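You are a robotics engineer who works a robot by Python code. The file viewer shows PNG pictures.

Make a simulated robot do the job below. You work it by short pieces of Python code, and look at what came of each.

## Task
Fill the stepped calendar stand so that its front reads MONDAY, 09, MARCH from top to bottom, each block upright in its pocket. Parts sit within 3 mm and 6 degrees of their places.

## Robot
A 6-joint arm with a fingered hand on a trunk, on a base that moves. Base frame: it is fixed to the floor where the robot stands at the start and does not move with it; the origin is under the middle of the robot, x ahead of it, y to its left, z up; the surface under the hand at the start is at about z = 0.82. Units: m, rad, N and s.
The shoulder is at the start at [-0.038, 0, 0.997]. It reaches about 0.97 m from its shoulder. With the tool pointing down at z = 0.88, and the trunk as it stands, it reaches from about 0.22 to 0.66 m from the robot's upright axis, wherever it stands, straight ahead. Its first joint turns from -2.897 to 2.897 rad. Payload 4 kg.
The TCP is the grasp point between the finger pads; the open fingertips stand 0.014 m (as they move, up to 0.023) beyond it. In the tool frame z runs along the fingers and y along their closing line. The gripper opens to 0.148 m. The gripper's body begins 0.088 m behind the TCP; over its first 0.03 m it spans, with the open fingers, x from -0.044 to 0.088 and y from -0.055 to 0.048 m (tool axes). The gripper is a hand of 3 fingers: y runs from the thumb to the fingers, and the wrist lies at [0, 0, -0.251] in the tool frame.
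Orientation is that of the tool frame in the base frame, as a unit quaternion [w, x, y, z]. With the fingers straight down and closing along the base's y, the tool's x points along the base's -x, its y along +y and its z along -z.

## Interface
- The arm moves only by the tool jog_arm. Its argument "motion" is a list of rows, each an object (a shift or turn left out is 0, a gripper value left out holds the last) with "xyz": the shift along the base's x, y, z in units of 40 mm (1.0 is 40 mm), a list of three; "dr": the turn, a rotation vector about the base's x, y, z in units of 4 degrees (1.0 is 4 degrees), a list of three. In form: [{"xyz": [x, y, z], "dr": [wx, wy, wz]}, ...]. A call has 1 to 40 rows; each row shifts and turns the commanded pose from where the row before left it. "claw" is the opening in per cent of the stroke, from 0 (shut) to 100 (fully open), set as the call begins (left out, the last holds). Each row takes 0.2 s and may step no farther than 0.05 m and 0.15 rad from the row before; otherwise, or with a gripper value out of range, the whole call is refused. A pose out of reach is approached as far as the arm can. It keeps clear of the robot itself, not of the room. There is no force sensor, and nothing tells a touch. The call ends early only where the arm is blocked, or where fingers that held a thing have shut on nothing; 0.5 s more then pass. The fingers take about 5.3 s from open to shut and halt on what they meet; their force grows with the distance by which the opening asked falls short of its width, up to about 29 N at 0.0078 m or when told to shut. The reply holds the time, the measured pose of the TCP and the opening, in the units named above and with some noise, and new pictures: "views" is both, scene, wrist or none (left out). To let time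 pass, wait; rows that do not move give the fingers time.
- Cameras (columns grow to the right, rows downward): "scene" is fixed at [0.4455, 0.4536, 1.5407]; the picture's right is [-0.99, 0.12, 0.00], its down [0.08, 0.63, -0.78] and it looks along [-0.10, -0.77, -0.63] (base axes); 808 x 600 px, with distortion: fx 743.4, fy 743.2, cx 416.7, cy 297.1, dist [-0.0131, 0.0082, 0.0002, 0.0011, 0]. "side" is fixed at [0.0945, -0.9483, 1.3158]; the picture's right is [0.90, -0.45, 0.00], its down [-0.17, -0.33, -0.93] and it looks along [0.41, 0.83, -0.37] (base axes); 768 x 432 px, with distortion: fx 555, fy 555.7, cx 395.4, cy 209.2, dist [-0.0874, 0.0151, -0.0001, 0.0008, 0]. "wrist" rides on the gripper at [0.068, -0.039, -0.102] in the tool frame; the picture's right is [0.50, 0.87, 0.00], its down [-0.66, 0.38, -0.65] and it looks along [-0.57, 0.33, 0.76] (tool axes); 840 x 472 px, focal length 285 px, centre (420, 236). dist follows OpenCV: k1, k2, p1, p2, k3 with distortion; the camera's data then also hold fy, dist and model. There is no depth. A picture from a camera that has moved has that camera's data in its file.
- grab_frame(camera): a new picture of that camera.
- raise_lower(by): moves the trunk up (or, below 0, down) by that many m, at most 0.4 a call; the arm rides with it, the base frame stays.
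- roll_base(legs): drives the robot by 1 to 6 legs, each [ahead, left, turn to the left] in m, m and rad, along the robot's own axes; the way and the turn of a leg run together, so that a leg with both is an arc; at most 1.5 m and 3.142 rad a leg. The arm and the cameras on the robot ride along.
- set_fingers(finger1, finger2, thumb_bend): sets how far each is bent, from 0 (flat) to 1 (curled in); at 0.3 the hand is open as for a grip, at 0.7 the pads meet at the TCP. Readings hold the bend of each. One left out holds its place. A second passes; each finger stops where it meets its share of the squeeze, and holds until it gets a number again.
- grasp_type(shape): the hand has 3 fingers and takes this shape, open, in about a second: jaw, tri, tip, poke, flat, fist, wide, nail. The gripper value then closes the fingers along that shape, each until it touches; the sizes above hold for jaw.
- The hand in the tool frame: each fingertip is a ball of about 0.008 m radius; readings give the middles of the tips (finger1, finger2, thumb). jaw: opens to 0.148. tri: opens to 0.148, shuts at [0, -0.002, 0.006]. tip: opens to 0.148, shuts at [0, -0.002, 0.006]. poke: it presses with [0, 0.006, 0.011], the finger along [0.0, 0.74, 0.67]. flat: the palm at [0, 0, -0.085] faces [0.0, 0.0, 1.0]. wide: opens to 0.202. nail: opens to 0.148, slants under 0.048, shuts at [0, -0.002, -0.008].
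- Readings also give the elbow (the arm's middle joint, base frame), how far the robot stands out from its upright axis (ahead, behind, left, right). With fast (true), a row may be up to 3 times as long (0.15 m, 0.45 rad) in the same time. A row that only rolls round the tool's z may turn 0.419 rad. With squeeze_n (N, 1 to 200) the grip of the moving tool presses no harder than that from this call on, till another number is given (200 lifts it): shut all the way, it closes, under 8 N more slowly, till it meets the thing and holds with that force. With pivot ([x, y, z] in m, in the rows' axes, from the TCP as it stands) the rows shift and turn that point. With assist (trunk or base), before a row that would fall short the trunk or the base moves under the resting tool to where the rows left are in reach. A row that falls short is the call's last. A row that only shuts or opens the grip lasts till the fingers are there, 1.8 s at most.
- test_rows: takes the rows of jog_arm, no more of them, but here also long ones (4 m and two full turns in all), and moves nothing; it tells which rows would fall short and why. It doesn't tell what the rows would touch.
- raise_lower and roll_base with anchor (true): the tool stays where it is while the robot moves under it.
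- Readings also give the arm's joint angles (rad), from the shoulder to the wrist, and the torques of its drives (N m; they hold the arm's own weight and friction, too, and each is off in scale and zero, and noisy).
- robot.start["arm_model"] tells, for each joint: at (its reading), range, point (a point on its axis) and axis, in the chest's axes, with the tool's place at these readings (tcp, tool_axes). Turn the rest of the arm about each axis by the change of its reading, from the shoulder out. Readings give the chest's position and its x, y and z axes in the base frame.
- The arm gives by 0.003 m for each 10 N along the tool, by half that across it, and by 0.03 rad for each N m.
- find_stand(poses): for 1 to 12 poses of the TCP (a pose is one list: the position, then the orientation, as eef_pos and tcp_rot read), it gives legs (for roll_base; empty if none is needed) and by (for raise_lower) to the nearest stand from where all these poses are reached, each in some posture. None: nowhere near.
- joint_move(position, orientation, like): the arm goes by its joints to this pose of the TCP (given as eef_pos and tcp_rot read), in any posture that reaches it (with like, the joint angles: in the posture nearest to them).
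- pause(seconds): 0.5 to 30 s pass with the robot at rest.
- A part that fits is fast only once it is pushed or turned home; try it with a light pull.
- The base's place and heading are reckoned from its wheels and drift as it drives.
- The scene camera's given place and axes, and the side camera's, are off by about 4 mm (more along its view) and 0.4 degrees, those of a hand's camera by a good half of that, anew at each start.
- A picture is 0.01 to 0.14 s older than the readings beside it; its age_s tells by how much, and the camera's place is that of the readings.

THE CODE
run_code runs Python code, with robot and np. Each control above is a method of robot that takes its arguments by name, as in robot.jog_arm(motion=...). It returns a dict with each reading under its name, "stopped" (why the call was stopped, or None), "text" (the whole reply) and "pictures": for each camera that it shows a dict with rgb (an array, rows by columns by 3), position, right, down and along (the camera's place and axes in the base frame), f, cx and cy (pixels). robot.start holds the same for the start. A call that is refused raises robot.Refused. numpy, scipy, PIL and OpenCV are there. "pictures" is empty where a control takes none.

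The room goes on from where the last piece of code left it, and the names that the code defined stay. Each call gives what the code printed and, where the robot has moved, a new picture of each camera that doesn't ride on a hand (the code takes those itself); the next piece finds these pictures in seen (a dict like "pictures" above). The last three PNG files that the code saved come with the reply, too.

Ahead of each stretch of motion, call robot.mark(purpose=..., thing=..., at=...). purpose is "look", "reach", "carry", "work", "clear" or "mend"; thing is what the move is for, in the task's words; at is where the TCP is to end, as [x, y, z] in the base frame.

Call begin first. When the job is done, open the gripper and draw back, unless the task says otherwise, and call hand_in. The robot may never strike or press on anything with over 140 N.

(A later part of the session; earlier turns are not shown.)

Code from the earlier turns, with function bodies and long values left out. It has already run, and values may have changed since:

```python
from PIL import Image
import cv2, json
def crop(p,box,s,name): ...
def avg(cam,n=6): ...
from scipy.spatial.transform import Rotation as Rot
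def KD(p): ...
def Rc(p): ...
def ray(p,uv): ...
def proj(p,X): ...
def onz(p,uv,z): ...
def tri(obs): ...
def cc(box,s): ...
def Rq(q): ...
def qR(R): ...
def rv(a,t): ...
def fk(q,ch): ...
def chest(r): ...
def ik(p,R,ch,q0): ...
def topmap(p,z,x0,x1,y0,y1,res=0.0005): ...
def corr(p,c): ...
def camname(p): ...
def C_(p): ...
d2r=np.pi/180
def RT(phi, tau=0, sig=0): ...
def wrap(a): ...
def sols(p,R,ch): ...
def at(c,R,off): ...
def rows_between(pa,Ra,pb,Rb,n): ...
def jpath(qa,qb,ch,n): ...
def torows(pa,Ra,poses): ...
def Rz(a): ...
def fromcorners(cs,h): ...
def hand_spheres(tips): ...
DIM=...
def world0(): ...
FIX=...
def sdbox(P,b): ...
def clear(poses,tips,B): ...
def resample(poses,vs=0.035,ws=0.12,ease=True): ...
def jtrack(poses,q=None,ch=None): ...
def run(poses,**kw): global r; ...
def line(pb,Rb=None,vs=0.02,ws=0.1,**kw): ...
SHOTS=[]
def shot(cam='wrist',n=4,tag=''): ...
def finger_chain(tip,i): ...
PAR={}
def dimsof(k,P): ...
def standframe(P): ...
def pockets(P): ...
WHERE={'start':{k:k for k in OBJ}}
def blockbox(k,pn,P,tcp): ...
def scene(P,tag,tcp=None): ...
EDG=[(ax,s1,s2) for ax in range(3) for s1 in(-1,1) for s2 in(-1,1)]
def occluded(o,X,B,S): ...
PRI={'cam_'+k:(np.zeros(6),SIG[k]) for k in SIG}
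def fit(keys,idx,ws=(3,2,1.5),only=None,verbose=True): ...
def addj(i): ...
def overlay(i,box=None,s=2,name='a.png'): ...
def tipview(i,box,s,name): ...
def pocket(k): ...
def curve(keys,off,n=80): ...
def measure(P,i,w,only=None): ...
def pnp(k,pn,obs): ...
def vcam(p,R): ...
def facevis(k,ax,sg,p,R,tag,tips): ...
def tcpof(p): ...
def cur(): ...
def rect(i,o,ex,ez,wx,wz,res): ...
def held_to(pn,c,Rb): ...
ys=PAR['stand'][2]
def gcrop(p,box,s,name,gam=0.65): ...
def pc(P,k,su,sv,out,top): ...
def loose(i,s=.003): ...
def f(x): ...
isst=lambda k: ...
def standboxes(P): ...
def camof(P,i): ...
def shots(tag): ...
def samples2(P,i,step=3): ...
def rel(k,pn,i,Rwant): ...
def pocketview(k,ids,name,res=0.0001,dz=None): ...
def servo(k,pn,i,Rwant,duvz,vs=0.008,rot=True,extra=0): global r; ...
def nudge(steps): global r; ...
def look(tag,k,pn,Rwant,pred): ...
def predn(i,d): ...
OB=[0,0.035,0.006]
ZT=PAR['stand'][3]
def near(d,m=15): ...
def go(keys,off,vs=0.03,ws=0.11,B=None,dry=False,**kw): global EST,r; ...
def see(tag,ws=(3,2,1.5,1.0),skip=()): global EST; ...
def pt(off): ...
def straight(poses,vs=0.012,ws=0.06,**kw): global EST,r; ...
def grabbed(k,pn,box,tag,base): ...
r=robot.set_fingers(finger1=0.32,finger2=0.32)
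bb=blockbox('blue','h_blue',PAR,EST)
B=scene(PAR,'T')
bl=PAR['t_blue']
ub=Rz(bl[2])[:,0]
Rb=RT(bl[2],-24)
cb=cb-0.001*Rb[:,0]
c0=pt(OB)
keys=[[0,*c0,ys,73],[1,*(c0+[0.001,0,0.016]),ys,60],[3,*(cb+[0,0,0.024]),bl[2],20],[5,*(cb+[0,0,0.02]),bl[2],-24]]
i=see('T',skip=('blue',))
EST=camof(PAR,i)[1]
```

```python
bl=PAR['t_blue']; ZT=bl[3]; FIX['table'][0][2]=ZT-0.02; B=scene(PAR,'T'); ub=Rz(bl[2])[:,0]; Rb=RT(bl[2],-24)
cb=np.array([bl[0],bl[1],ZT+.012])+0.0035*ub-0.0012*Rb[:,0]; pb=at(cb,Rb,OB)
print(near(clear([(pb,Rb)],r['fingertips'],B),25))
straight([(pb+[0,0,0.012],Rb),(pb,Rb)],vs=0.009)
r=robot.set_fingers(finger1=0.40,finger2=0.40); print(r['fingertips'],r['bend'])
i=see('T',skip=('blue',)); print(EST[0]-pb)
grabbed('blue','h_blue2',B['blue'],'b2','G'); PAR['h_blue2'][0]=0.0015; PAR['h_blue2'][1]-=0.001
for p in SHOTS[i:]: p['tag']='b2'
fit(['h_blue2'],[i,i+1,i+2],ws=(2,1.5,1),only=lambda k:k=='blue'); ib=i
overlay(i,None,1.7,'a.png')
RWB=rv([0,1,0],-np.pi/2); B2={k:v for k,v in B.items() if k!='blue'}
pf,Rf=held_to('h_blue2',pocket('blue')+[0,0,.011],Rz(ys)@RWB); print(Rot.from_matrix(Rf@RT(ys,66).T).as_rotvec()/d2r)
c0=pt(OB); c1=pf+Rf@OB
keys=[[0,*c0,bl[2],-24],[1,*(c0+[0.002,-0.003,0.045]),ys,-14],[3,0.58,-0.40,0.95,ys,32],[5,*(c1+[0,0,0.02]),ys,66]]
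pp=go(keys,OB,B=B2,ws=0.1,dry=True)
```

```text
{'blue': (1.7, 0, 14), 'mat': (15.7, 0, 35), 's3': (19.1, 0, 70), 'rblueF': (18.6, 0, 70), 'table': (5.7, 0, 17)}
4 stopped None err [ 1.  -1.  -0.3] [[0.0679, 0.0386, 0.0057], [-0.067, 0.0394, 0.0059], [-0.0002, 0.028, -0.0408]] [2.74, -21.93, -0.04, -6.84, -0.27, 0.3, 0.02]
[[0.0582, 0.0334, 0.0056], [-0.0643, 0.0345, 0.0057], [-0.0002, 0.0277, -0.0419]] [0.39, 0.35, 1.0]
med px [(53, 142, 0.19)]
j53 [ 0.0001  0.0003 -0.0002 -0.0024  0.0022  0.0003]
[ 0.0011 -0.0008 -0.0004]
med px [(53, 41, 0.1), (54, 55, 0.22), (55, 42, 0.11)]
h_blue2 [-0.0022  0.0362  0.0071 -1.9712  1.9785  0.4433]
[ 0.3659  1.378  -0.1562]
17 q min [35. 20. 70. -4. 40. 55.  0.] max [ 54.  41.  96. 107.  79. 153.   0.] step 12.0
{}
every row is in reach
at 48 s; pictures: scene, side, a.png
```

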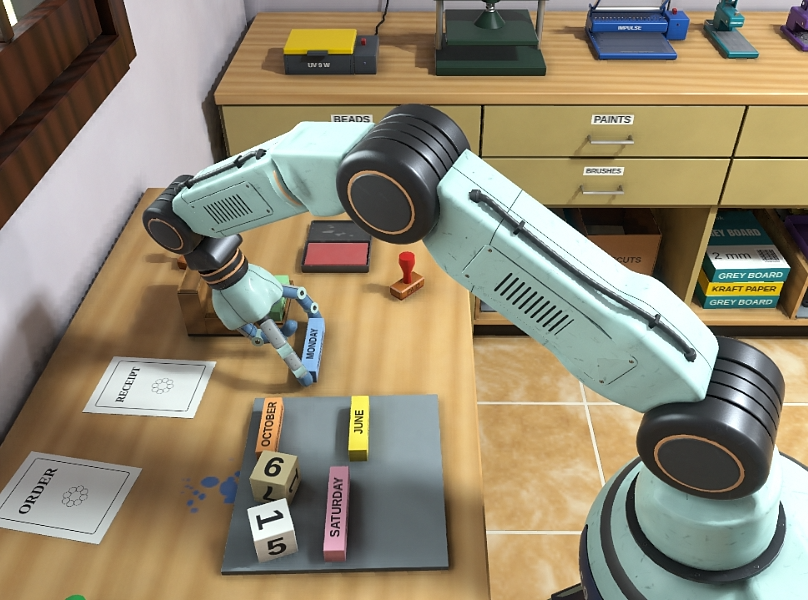

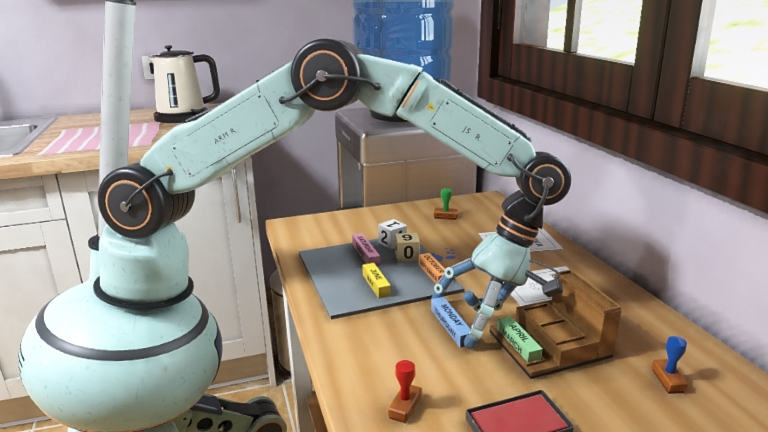

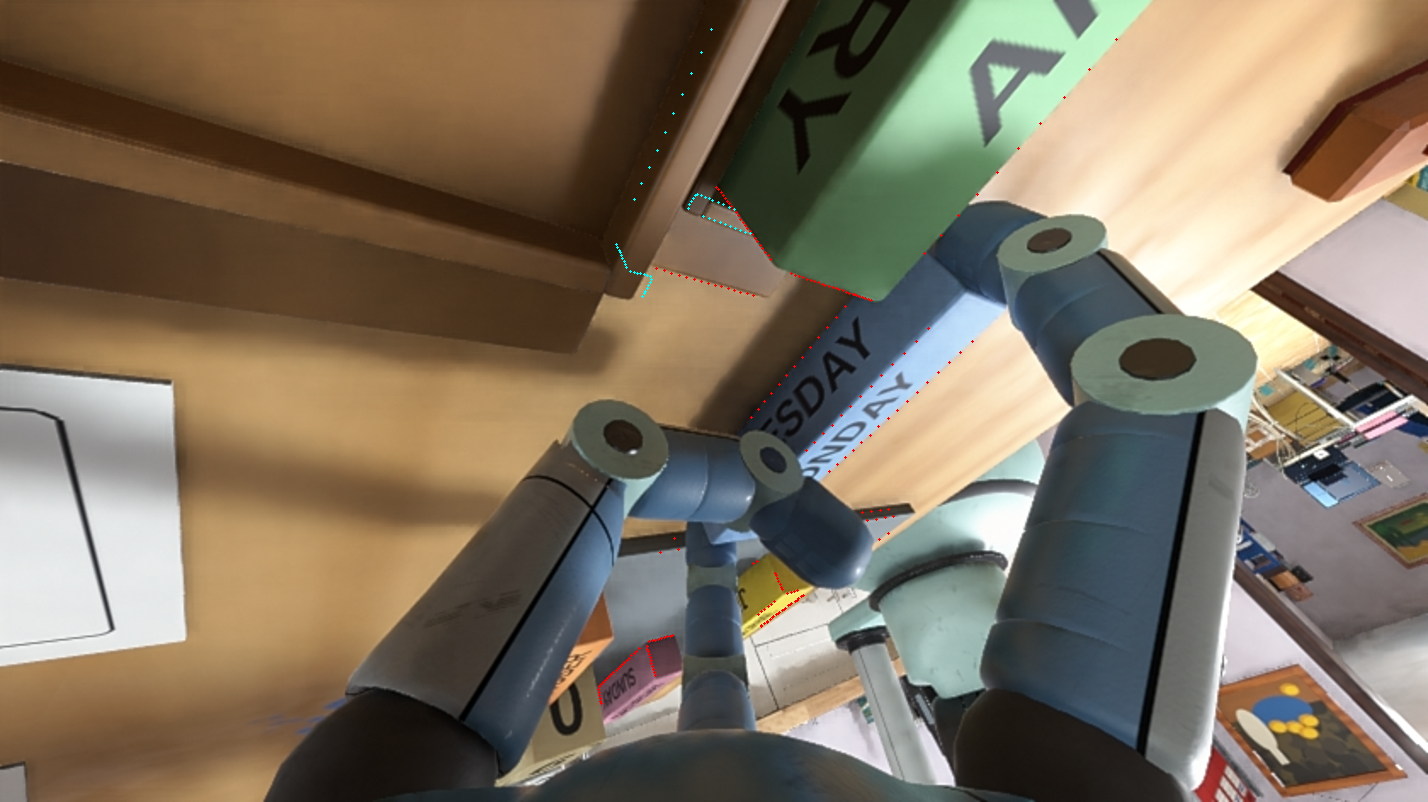

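```python
robot.mark(purpose='carry',thing='weekday block (MONDAY)',at=[float(x) for x in pf])
go(keys,OB,ws=0.1)
i=see('b2',skip=('blue',))
PRI['h_blue2']=(PAR['h_blue2'].copy(),np.r_[[.003]*3,[.02]*3])
fit(['h_blue2'],[i,i+1,i+2],ws=(2,1.5),only=lambda k:k=='blue')
fit(['h_blue2','j%d'%i],[i,i+1,i+2],ws=(1.5,1.25,1)); EST=camof(PAR,i)[1]
print(rel('blue','h_blue2',i,RWB))
overlay(i,(330,40,730,380),3.6,'a.png');overlay(i+1,(160,200,280,320),9,'b.png');overlay(i+2,(525,230,645,350),9,'c.png')
```

```text
17 q min [35. 20. 70. -4. 40. 55.  0.] max [ 54.  41.  96. 107.  79. 153.   0.] step 12.0
every row is in reach
stopped None err [-0.8  0.7  0.1] [ 0.07 -0.03  0.27] [ 54.  30.  96. 106.  48.  55.] [[0.055, 0.0327, 0.0073], [-0.0656, 0.0346, 0.0034], [-0.0004, 0.0274, -0.0416]]
med px [(56, 179, 0.25)]
j56 [ 0.0013 -0.0015  0.0005  0.0028  0.0044 -0.0058]
med px [(56, 53, 0.12), (57, 26, 0.13), (58, 14, 0.09)]
h_blue2 [-0.0047  0.0359  0.0071 -1.9544  1.9847  0.429 ]
med px [(56, 227, 0.24), (57, 694, 0.13), (58, 499, 0.13)]
h_blue2 [-0.0047  0.0358  0.007  -1.9543  1.9839  0.43  ]
j56 [ 0.0014 -0.0013  0.0004  0.0021  0.0051 -0.0051]
(array([ 0.5 ,  2.11, 21.  ]), array([-0.49, -1.19,  0.94]))
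at 51 s; pictures: scene, side, a.png, b.png, c.png
```

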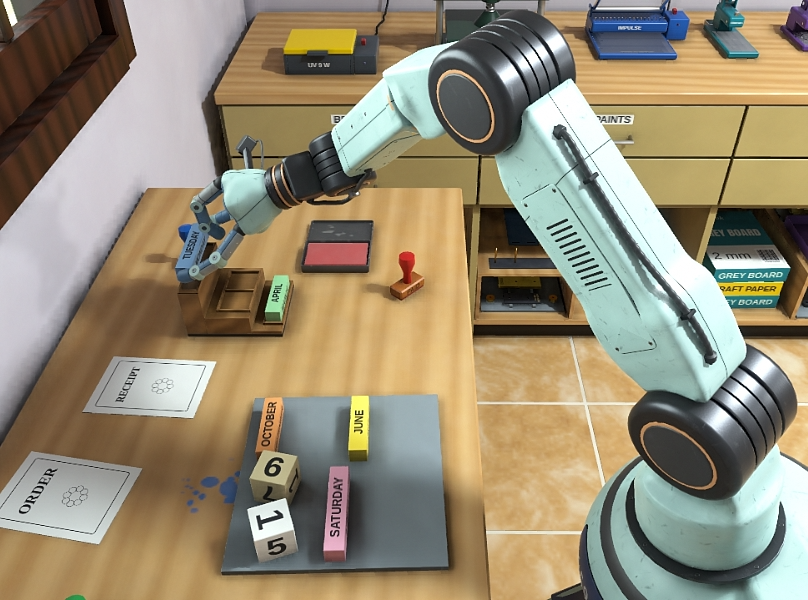

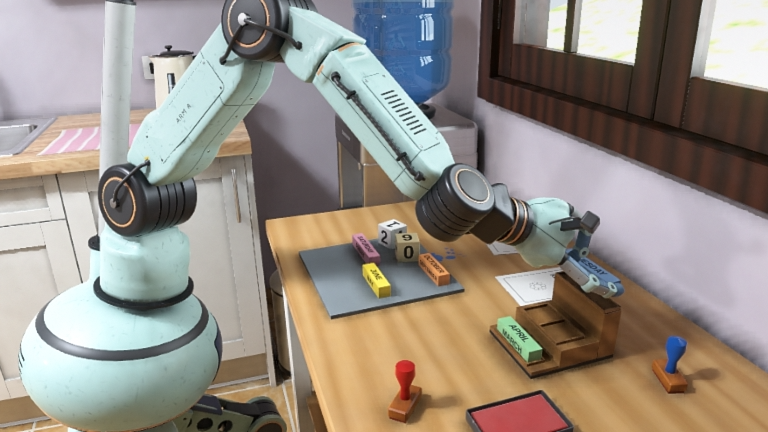

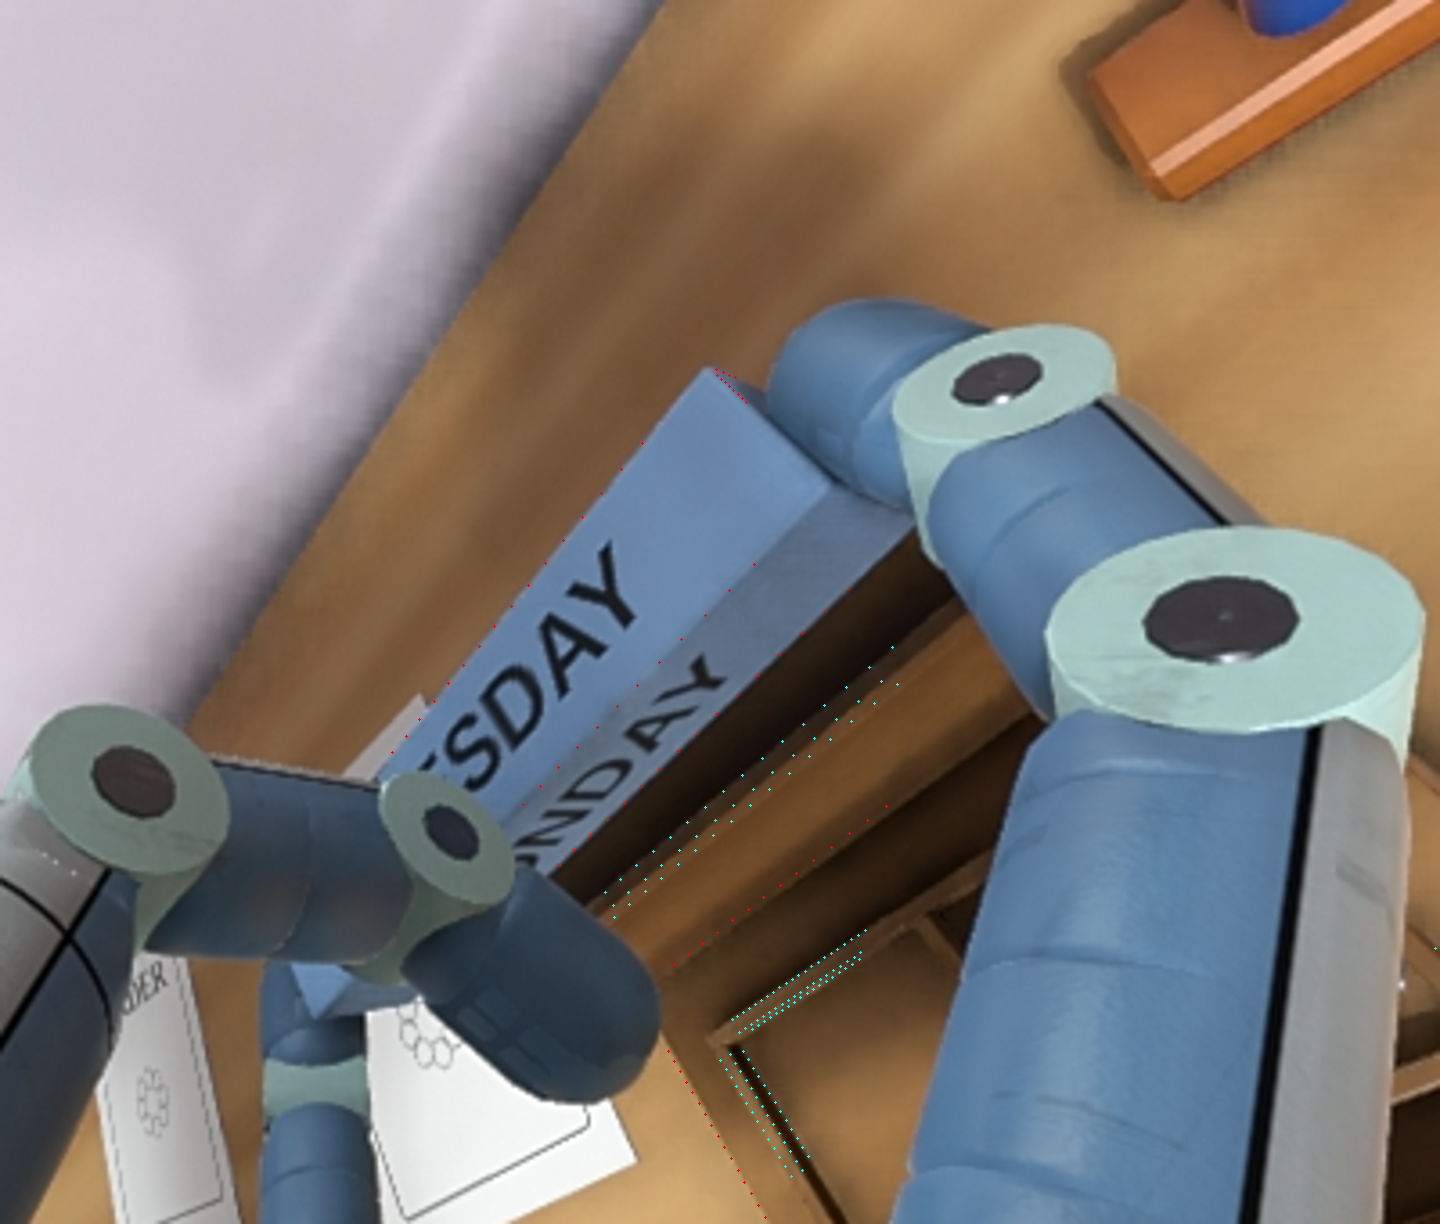

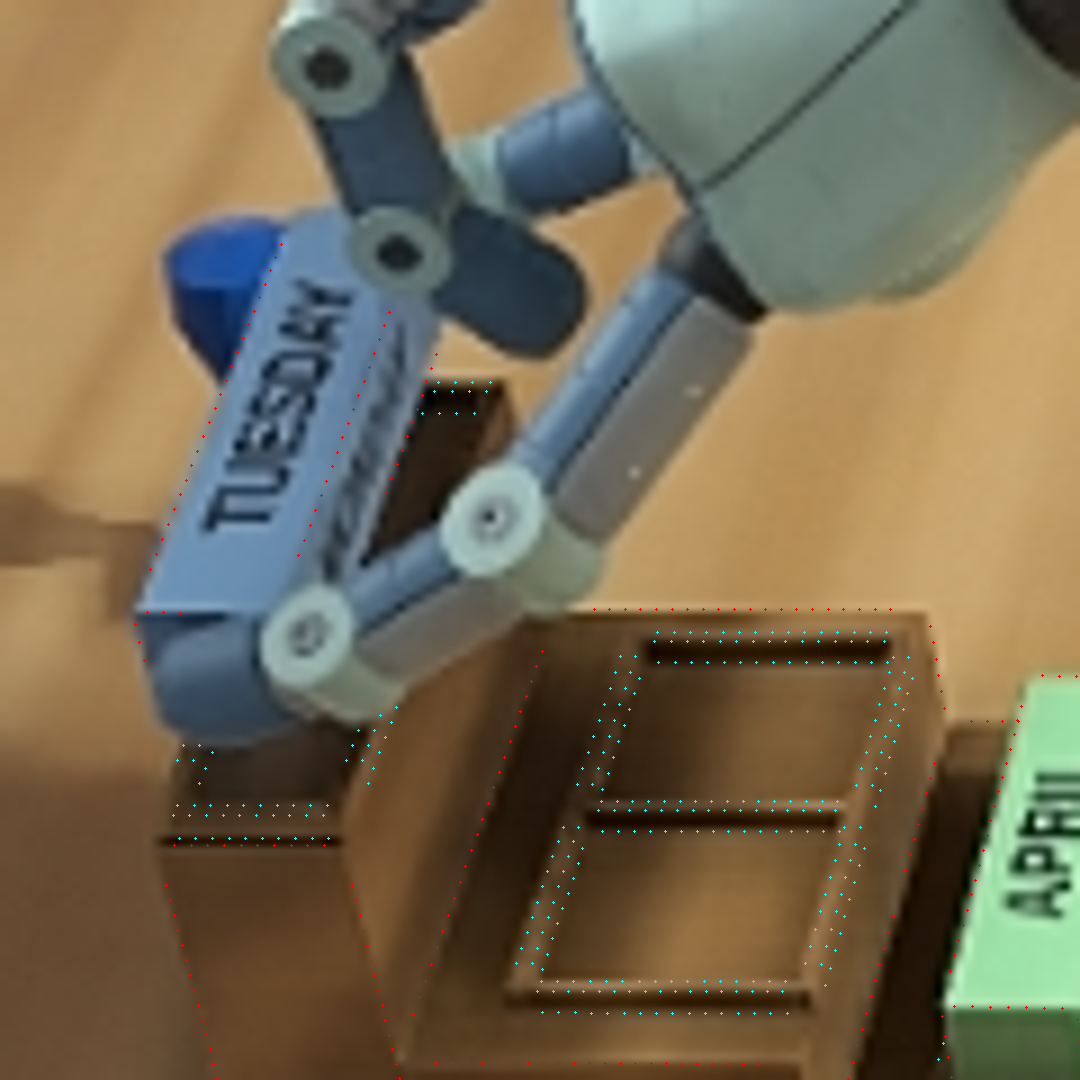

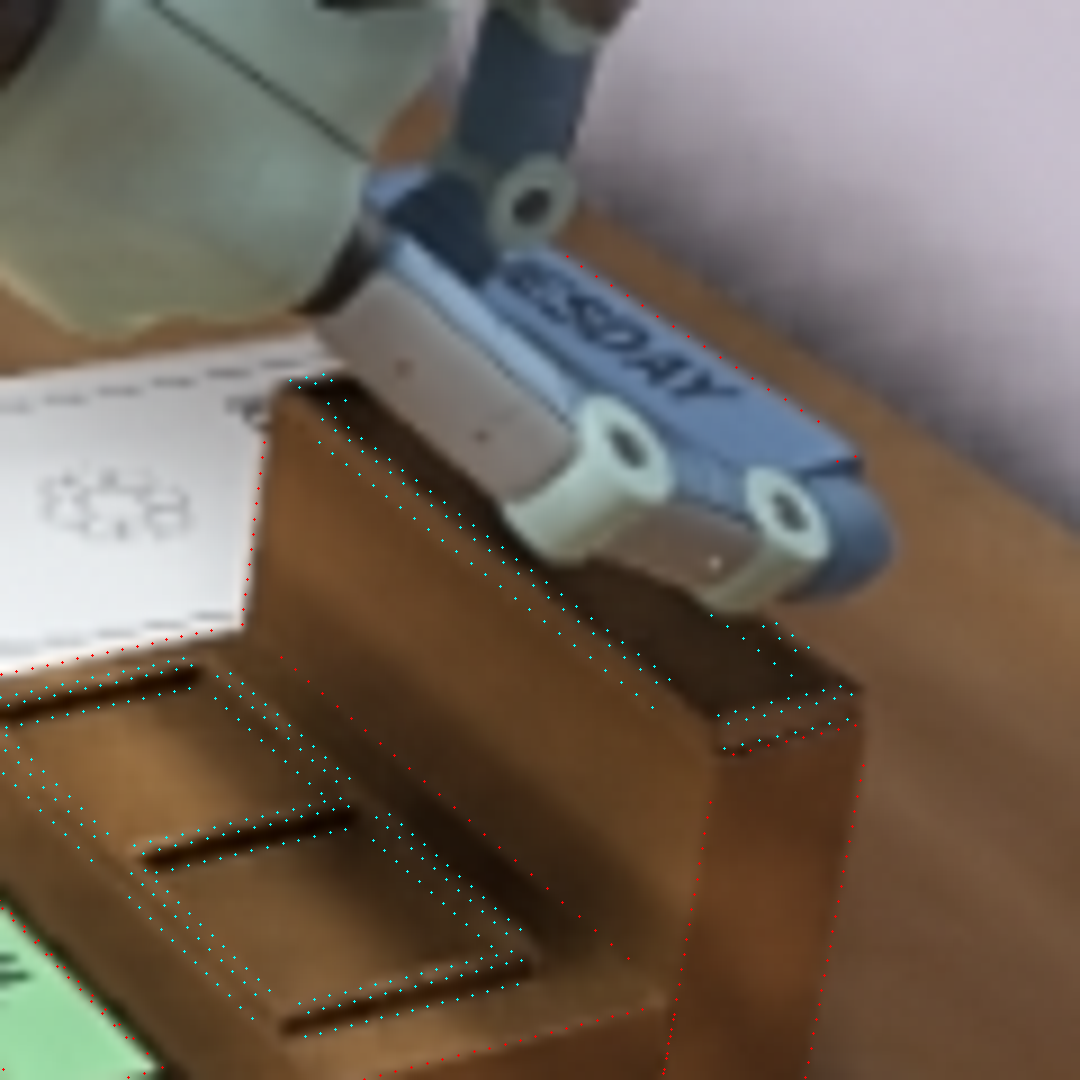

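```python
PAR['sd'][7]=0.0048
pocketview('blue',[0,1,20],'a.png')
def corners(i,k,box,s,name):
    p=SHOTS[i]; c,tcp=camof(PAR,i); b=scene(PAR,p['tag'],tcp)[k]
    im=Image.fromarray((255*(p['rgb']/255.)**0.8).astype(np.uint8)).crop(box); im=np.array(im.resize((int(im.width*s),int(im.height*s)),Image.BICUBIC))
    for ax,s1,s2 in EDG:
        n=int(b[2][ax]*2/0.002); l=np.zeros((n,3)); l[:,ax]=np.linspace(-1,1,n); l[:,(ax+1)%3]=s1; l[:,(ax+2)%3]=s2; X=b[0]+(l*b[2])@b[1].T
        for u in proj(c,X)[~occluded(c['position'],X,{0:b},np.zeros((1,4)))]: cv2.circle(im,(int((u[0]-box[0])*s),int((u[1]-box[1])*s)),1,(255,0,0),-1)
    Image.fromarray(im).save(name)
corners(i+1,'blue',(168,215,228,290),14,'b.png');corners(i+2,'blue',(558,240,630,305),14,'c.png')
```

```text
at 51 s; pictures: a.png, b.png, c.png
```

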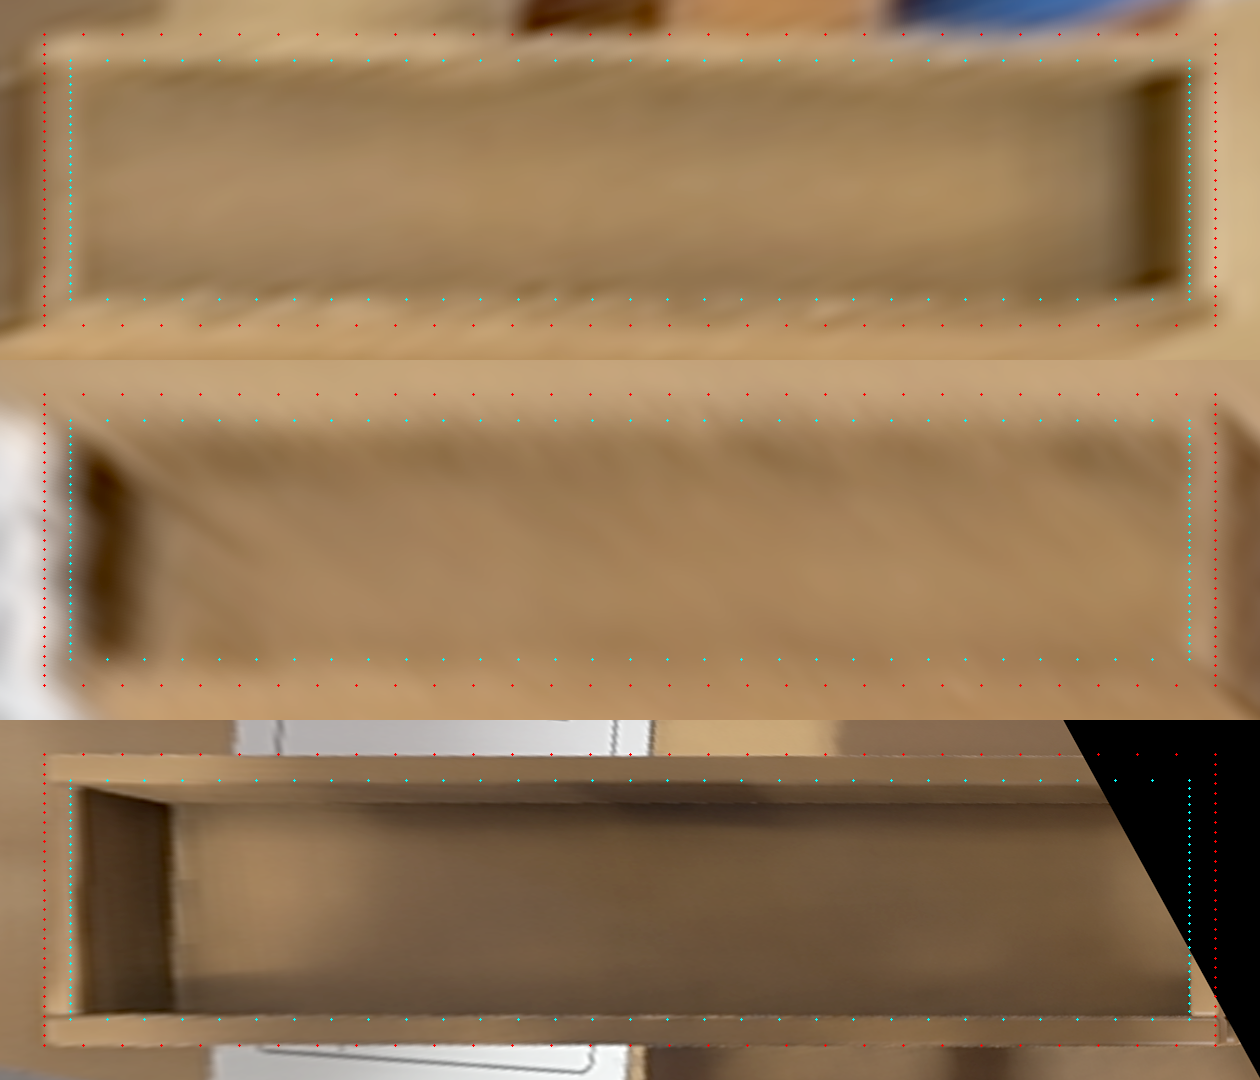

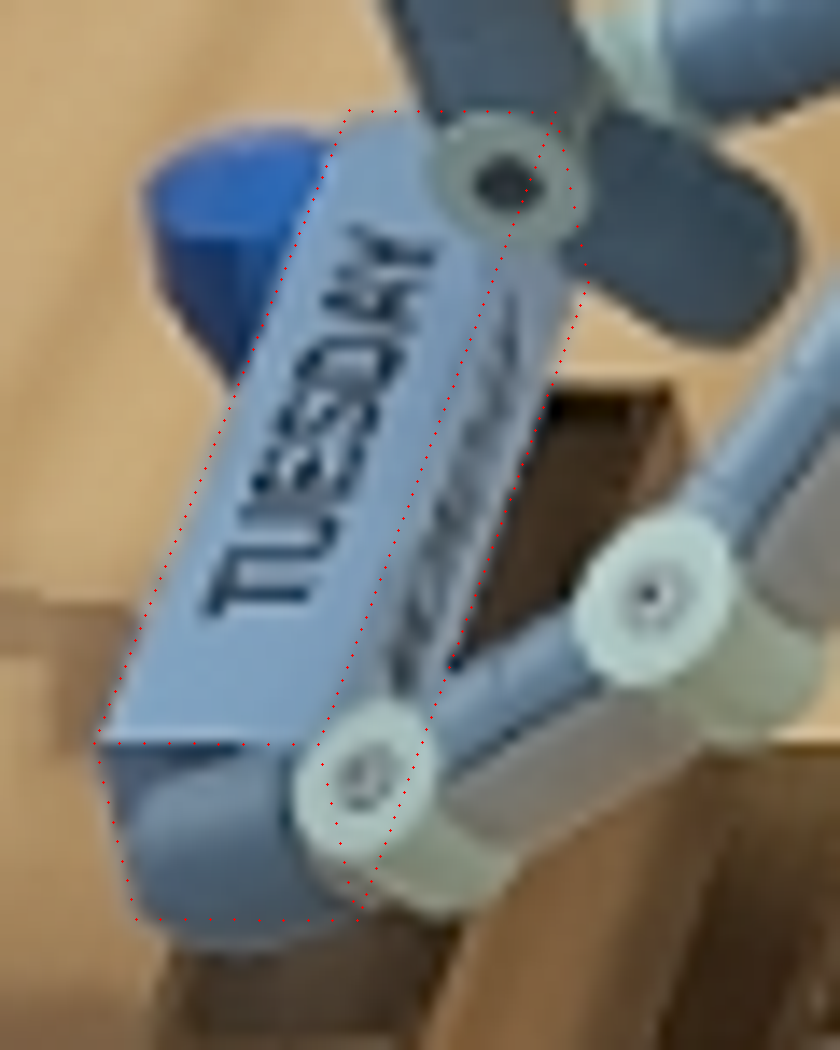

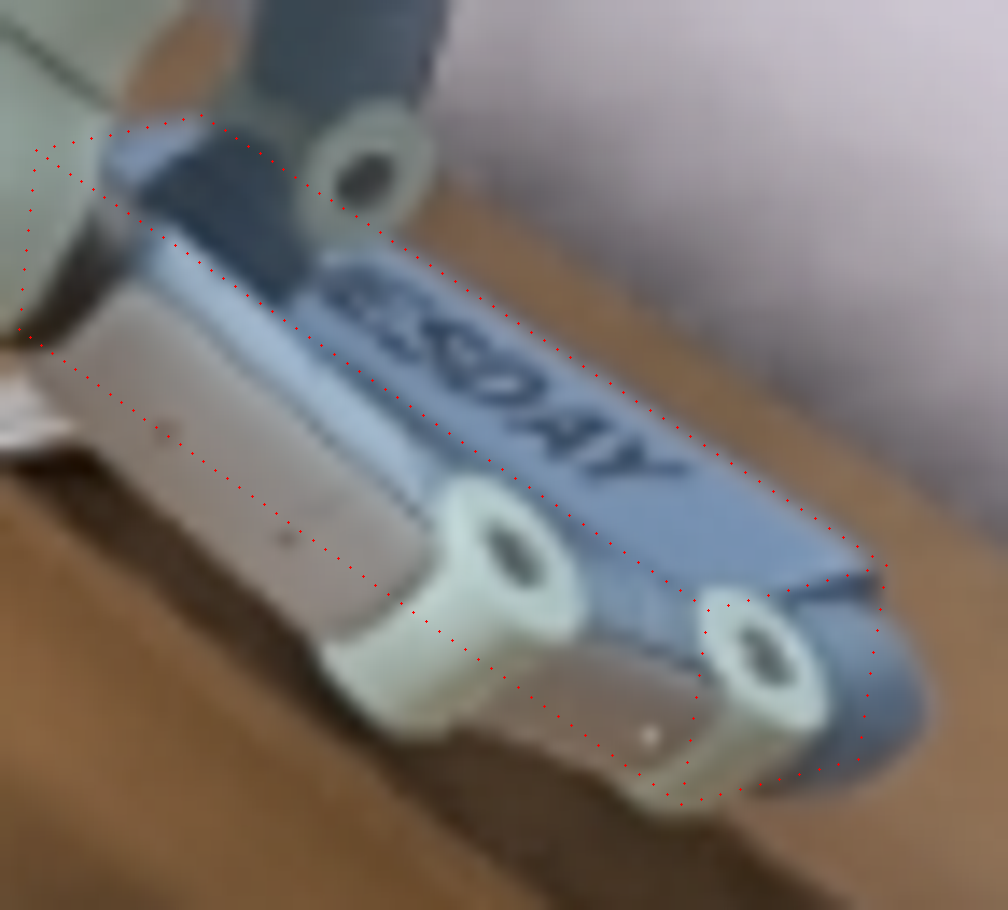

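```python
def tilted(k,pn,Rwant,sg,d,roll,pitch):
    # sg: (su,sv) of the low corner; d: its offset (mm) from its seated place
    o,R=standframe(PAR); h=np.array(DIM[k])/2; Rt=rv([0,1,0],sg[0]*roll*d2r)@rv([1,0,0],-sg[1]*pitch*d2r)
    cl=np.array([sg[0]*h[0],sg[1]*h[1],-h[2]]); c=pocket(k)+R@(cl+[0,0,h[2]]+np.array(d)/1000-Rt@cl)
    return held_to(pn,c,R@Rt@Rwant)
def lowc(k,pn,i,Rwant):
    c,tcp=camof(PAR,i); b=blockbox(k,pn,PAR,tcp); o,R=standframe(PAR); h=np.array(DIM[k])/2
    for su,sv in((1,1),(1,-1),(-1,1),(-1,-1)):
        cl=np.array([su*h[0],sv*h[1],-h[2]]); print((su,sv),np.round((R.T@(b[0]+b[1]@Rwant.T@cl-pocket(k))-cl-[0,0,h[2]])*1000,2),end='  ')
    print()
def look2(tag,k,pn,Rwant):
    global EST
    i=see(tag,ws=(2,1.5,1.25),skip=(k,))
    fit(['j%d'%i],[i,i+1,i+2],ws=(1.5,1.0),verbose=False); print('rigid',rel(k,pn,i,Rwant))
    PRI[pn]=(PAR[pn].copy(),np.r_[[.001]*3,[.02]*3])
    fit([pn,'j%d'%i],[i,i+1,i+2],ws=(1.5,1.0)); EST=camof(PAR,i)[1]; print('all',rel(k,pn,i,Rwant)); lowc(k,pn,i,Rwant); return i
straight([tilted('blue','h_blue2',RWB,(1,1),[-1.2,-0.8,14],5,0.8),tilted('blue','h_blue2',RWB,(1,1),[-1.2,-0.8,7.5],8,1.3)],vs=0.005,ws=0.05)
i=look2('b2','blue','h_blue2',RWB)
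overlay(i,(330,40,730,380),3.6,'a.png');corners(i+1,'blue',(168,220,228,300),14,'b.png');corners(i+2,'blue',(550,245,630,320),14,'c.png')
```

```text
5 stopped None err [-2.6  1.7 -0.2] [[0.055, 0.0327, 0.0073], [-0.0656, 0.0346, 0.0034], [-0.0004, 0.0274, -0.0416]] [2.78, -19.6, -0.11, -7.8, 0.49, 0.22, 0.03]
med px [(59, 192, 0.22)]
j59 [ 0.002  -0.0012  0.0002  0.005   0.0007 -0.0011]
rigid (array([-0.09, -0.08, 10.59]), array([-1.25,  8.12,  0.29]))
med px [(59, 242, 0.16), (60, 680, 0.13), (61, 516, 0.13)]
h_blue2 [-0.0046  0.0355  0.0066 -1.9549  1.9882  0.4327]
j59 [ 0.0022 -0.0011  0.0004  0.0029  0.0024 -0.0018]
all (array([-0.2 , -0.13, 10.84]), array([-1.4 ,  8.28,  0.15]))
(1, 1) [-2.14 -0.4   8.04]  (1, -1) [-1.66 -0.37 10.7 ]  (-1, 1) [-1.91 -0.42 11.21]  (-1, -1) [-1.43 -0.39 13.87]
at 53 s; pictures: scene, side, a.png, b.png, c.png
```

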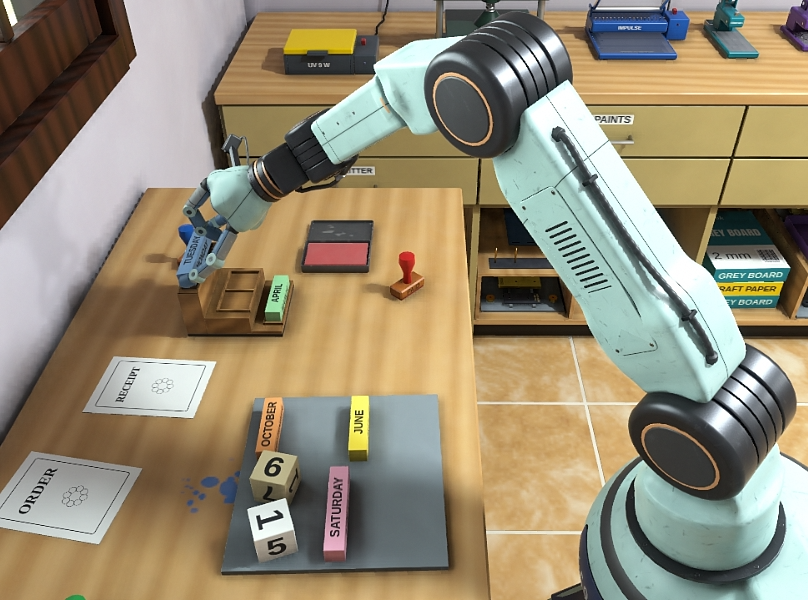

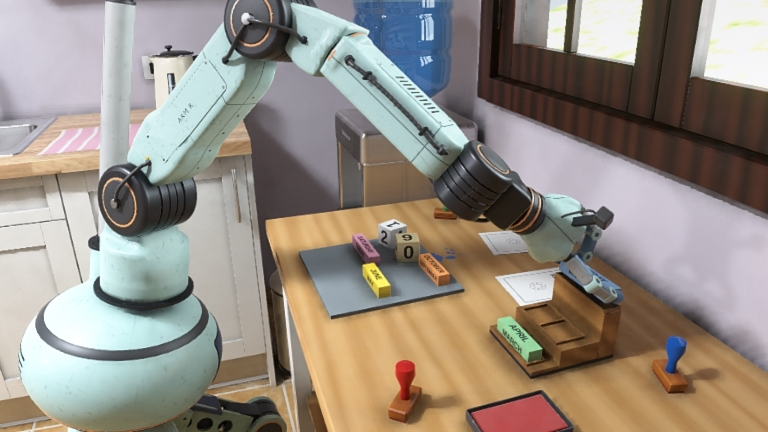

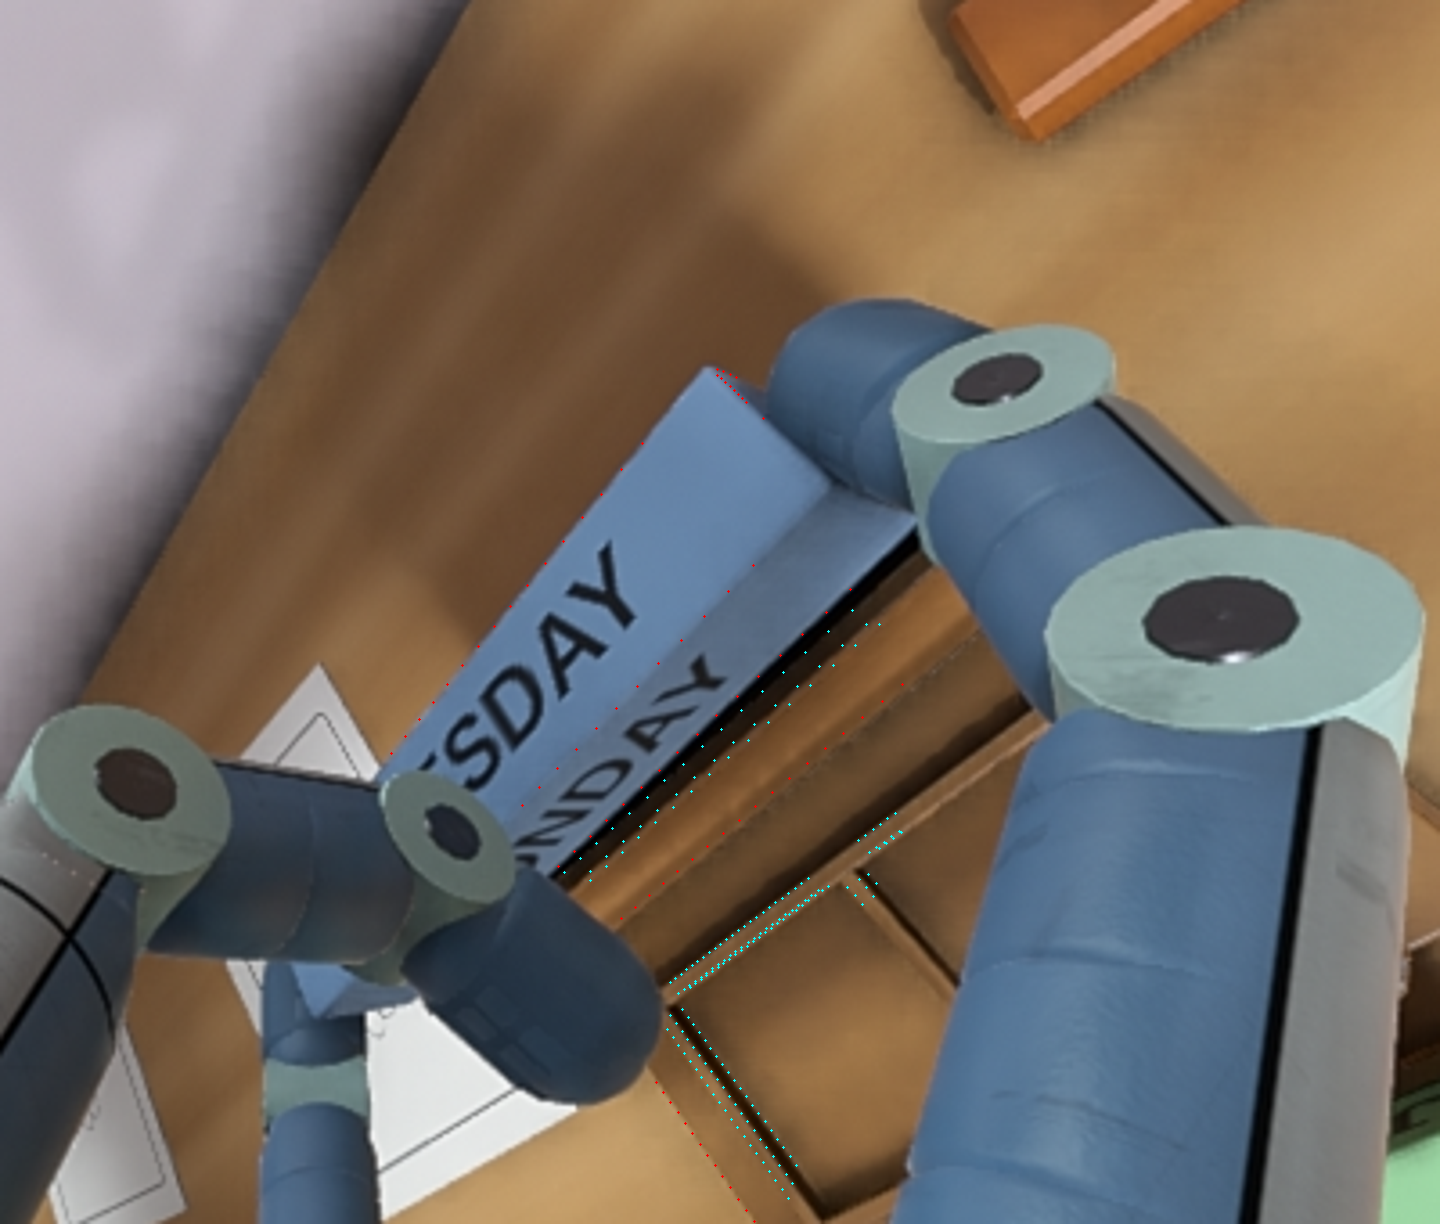

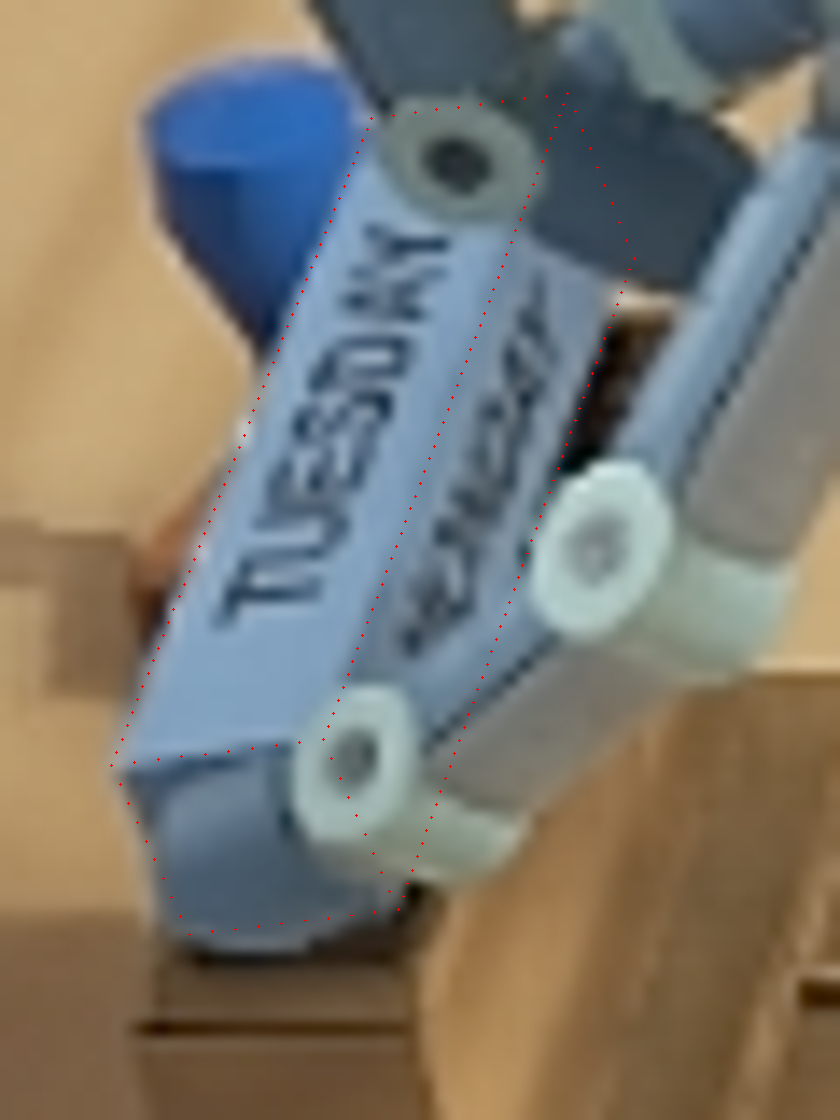

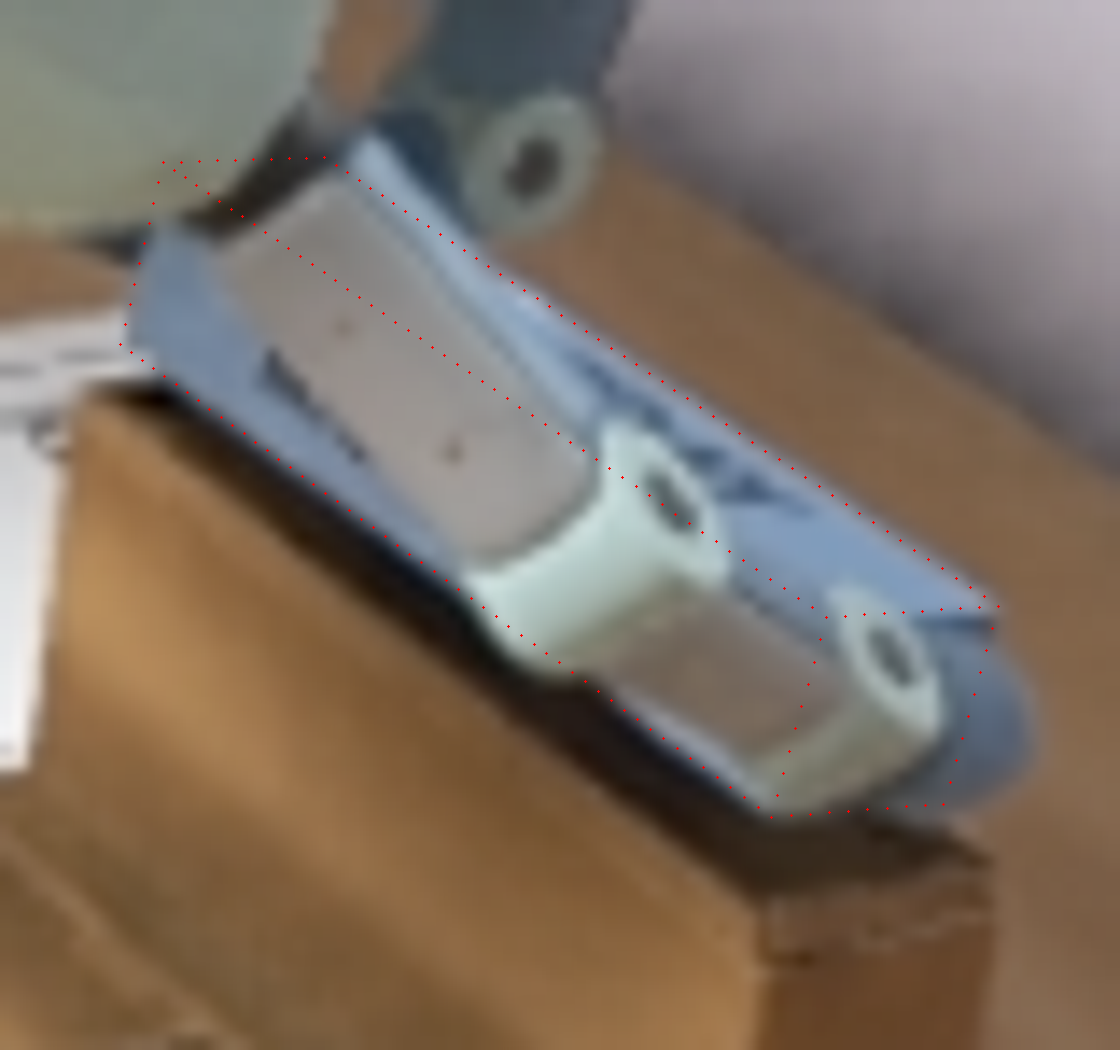

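```python
def rowsgo(poses,**kw):
    global r,EST
    r=robot.jog_arm(motion=torows(*EST,poses),**kw); EST=poses[-1]; print('stopped',r['stopped'],r['fingertips'],r['joint torques'])
T=lambda d,a,b: tilted('blue','h_blue2',RWB,(1,1),d,a,b)
rowsgo([T([-1.5,-0.5,6],8.2,1.4),T([-1.0,-0.5,4.2],8.2,1.4),T([-0.4,-0.1,3.5],8.2,1.4),T([0.15,0.3,3.2],8.2,1.4)])
i=look2('b2','blue','h_blue2',RWB)
corners(i+1,'blue',(168,220,228,300),12,'b.png');corners(i+2,'blue',(550,245,630,320),12,'c.png')
```

```text
stopped None [[0.055, 0.0327, 0.0073], [-0.0656, 0.0346, 0.0034], [-0.0004, 0.0274, -0.0416]] [2.7, -19.87, -0.07, -7.66, 0.59, 0.32, -0.01]
med px [(62, 217, 0.25)]
j62 [ 0.0004 -0.0009 -0.0019  0.004  -0.0012  0.0032]
rigid (array([ 1.95, -0.04,  5.  ]), array([-1.22,  8.02,  0.3 ]))
med px [(62, 262, 0.24), (63, 670, 0.13), (64, 510, 0.13)]
h_blue2 [-0.0046  0.0352  0.0059 -1.966   1.9924  0.4204]
j62 [ 0.0006 -0.0008 -0.0016  0.0029 -0.0006  0.0033]
all (array([1.64, 0.14, 5.37]), array([-1.05,  8.85,  0.34]))
(1, 1) [-0.58 -0.03  2.83]  (1, -1) [ 0.22 -0.01  4.79]  (-1, 1) [-0.32 -0.13  6.22]  (-1, -1) [ 0.48 -0.11  8.18]
at 54 s; pictures: scene, side, b.png, c.png
```

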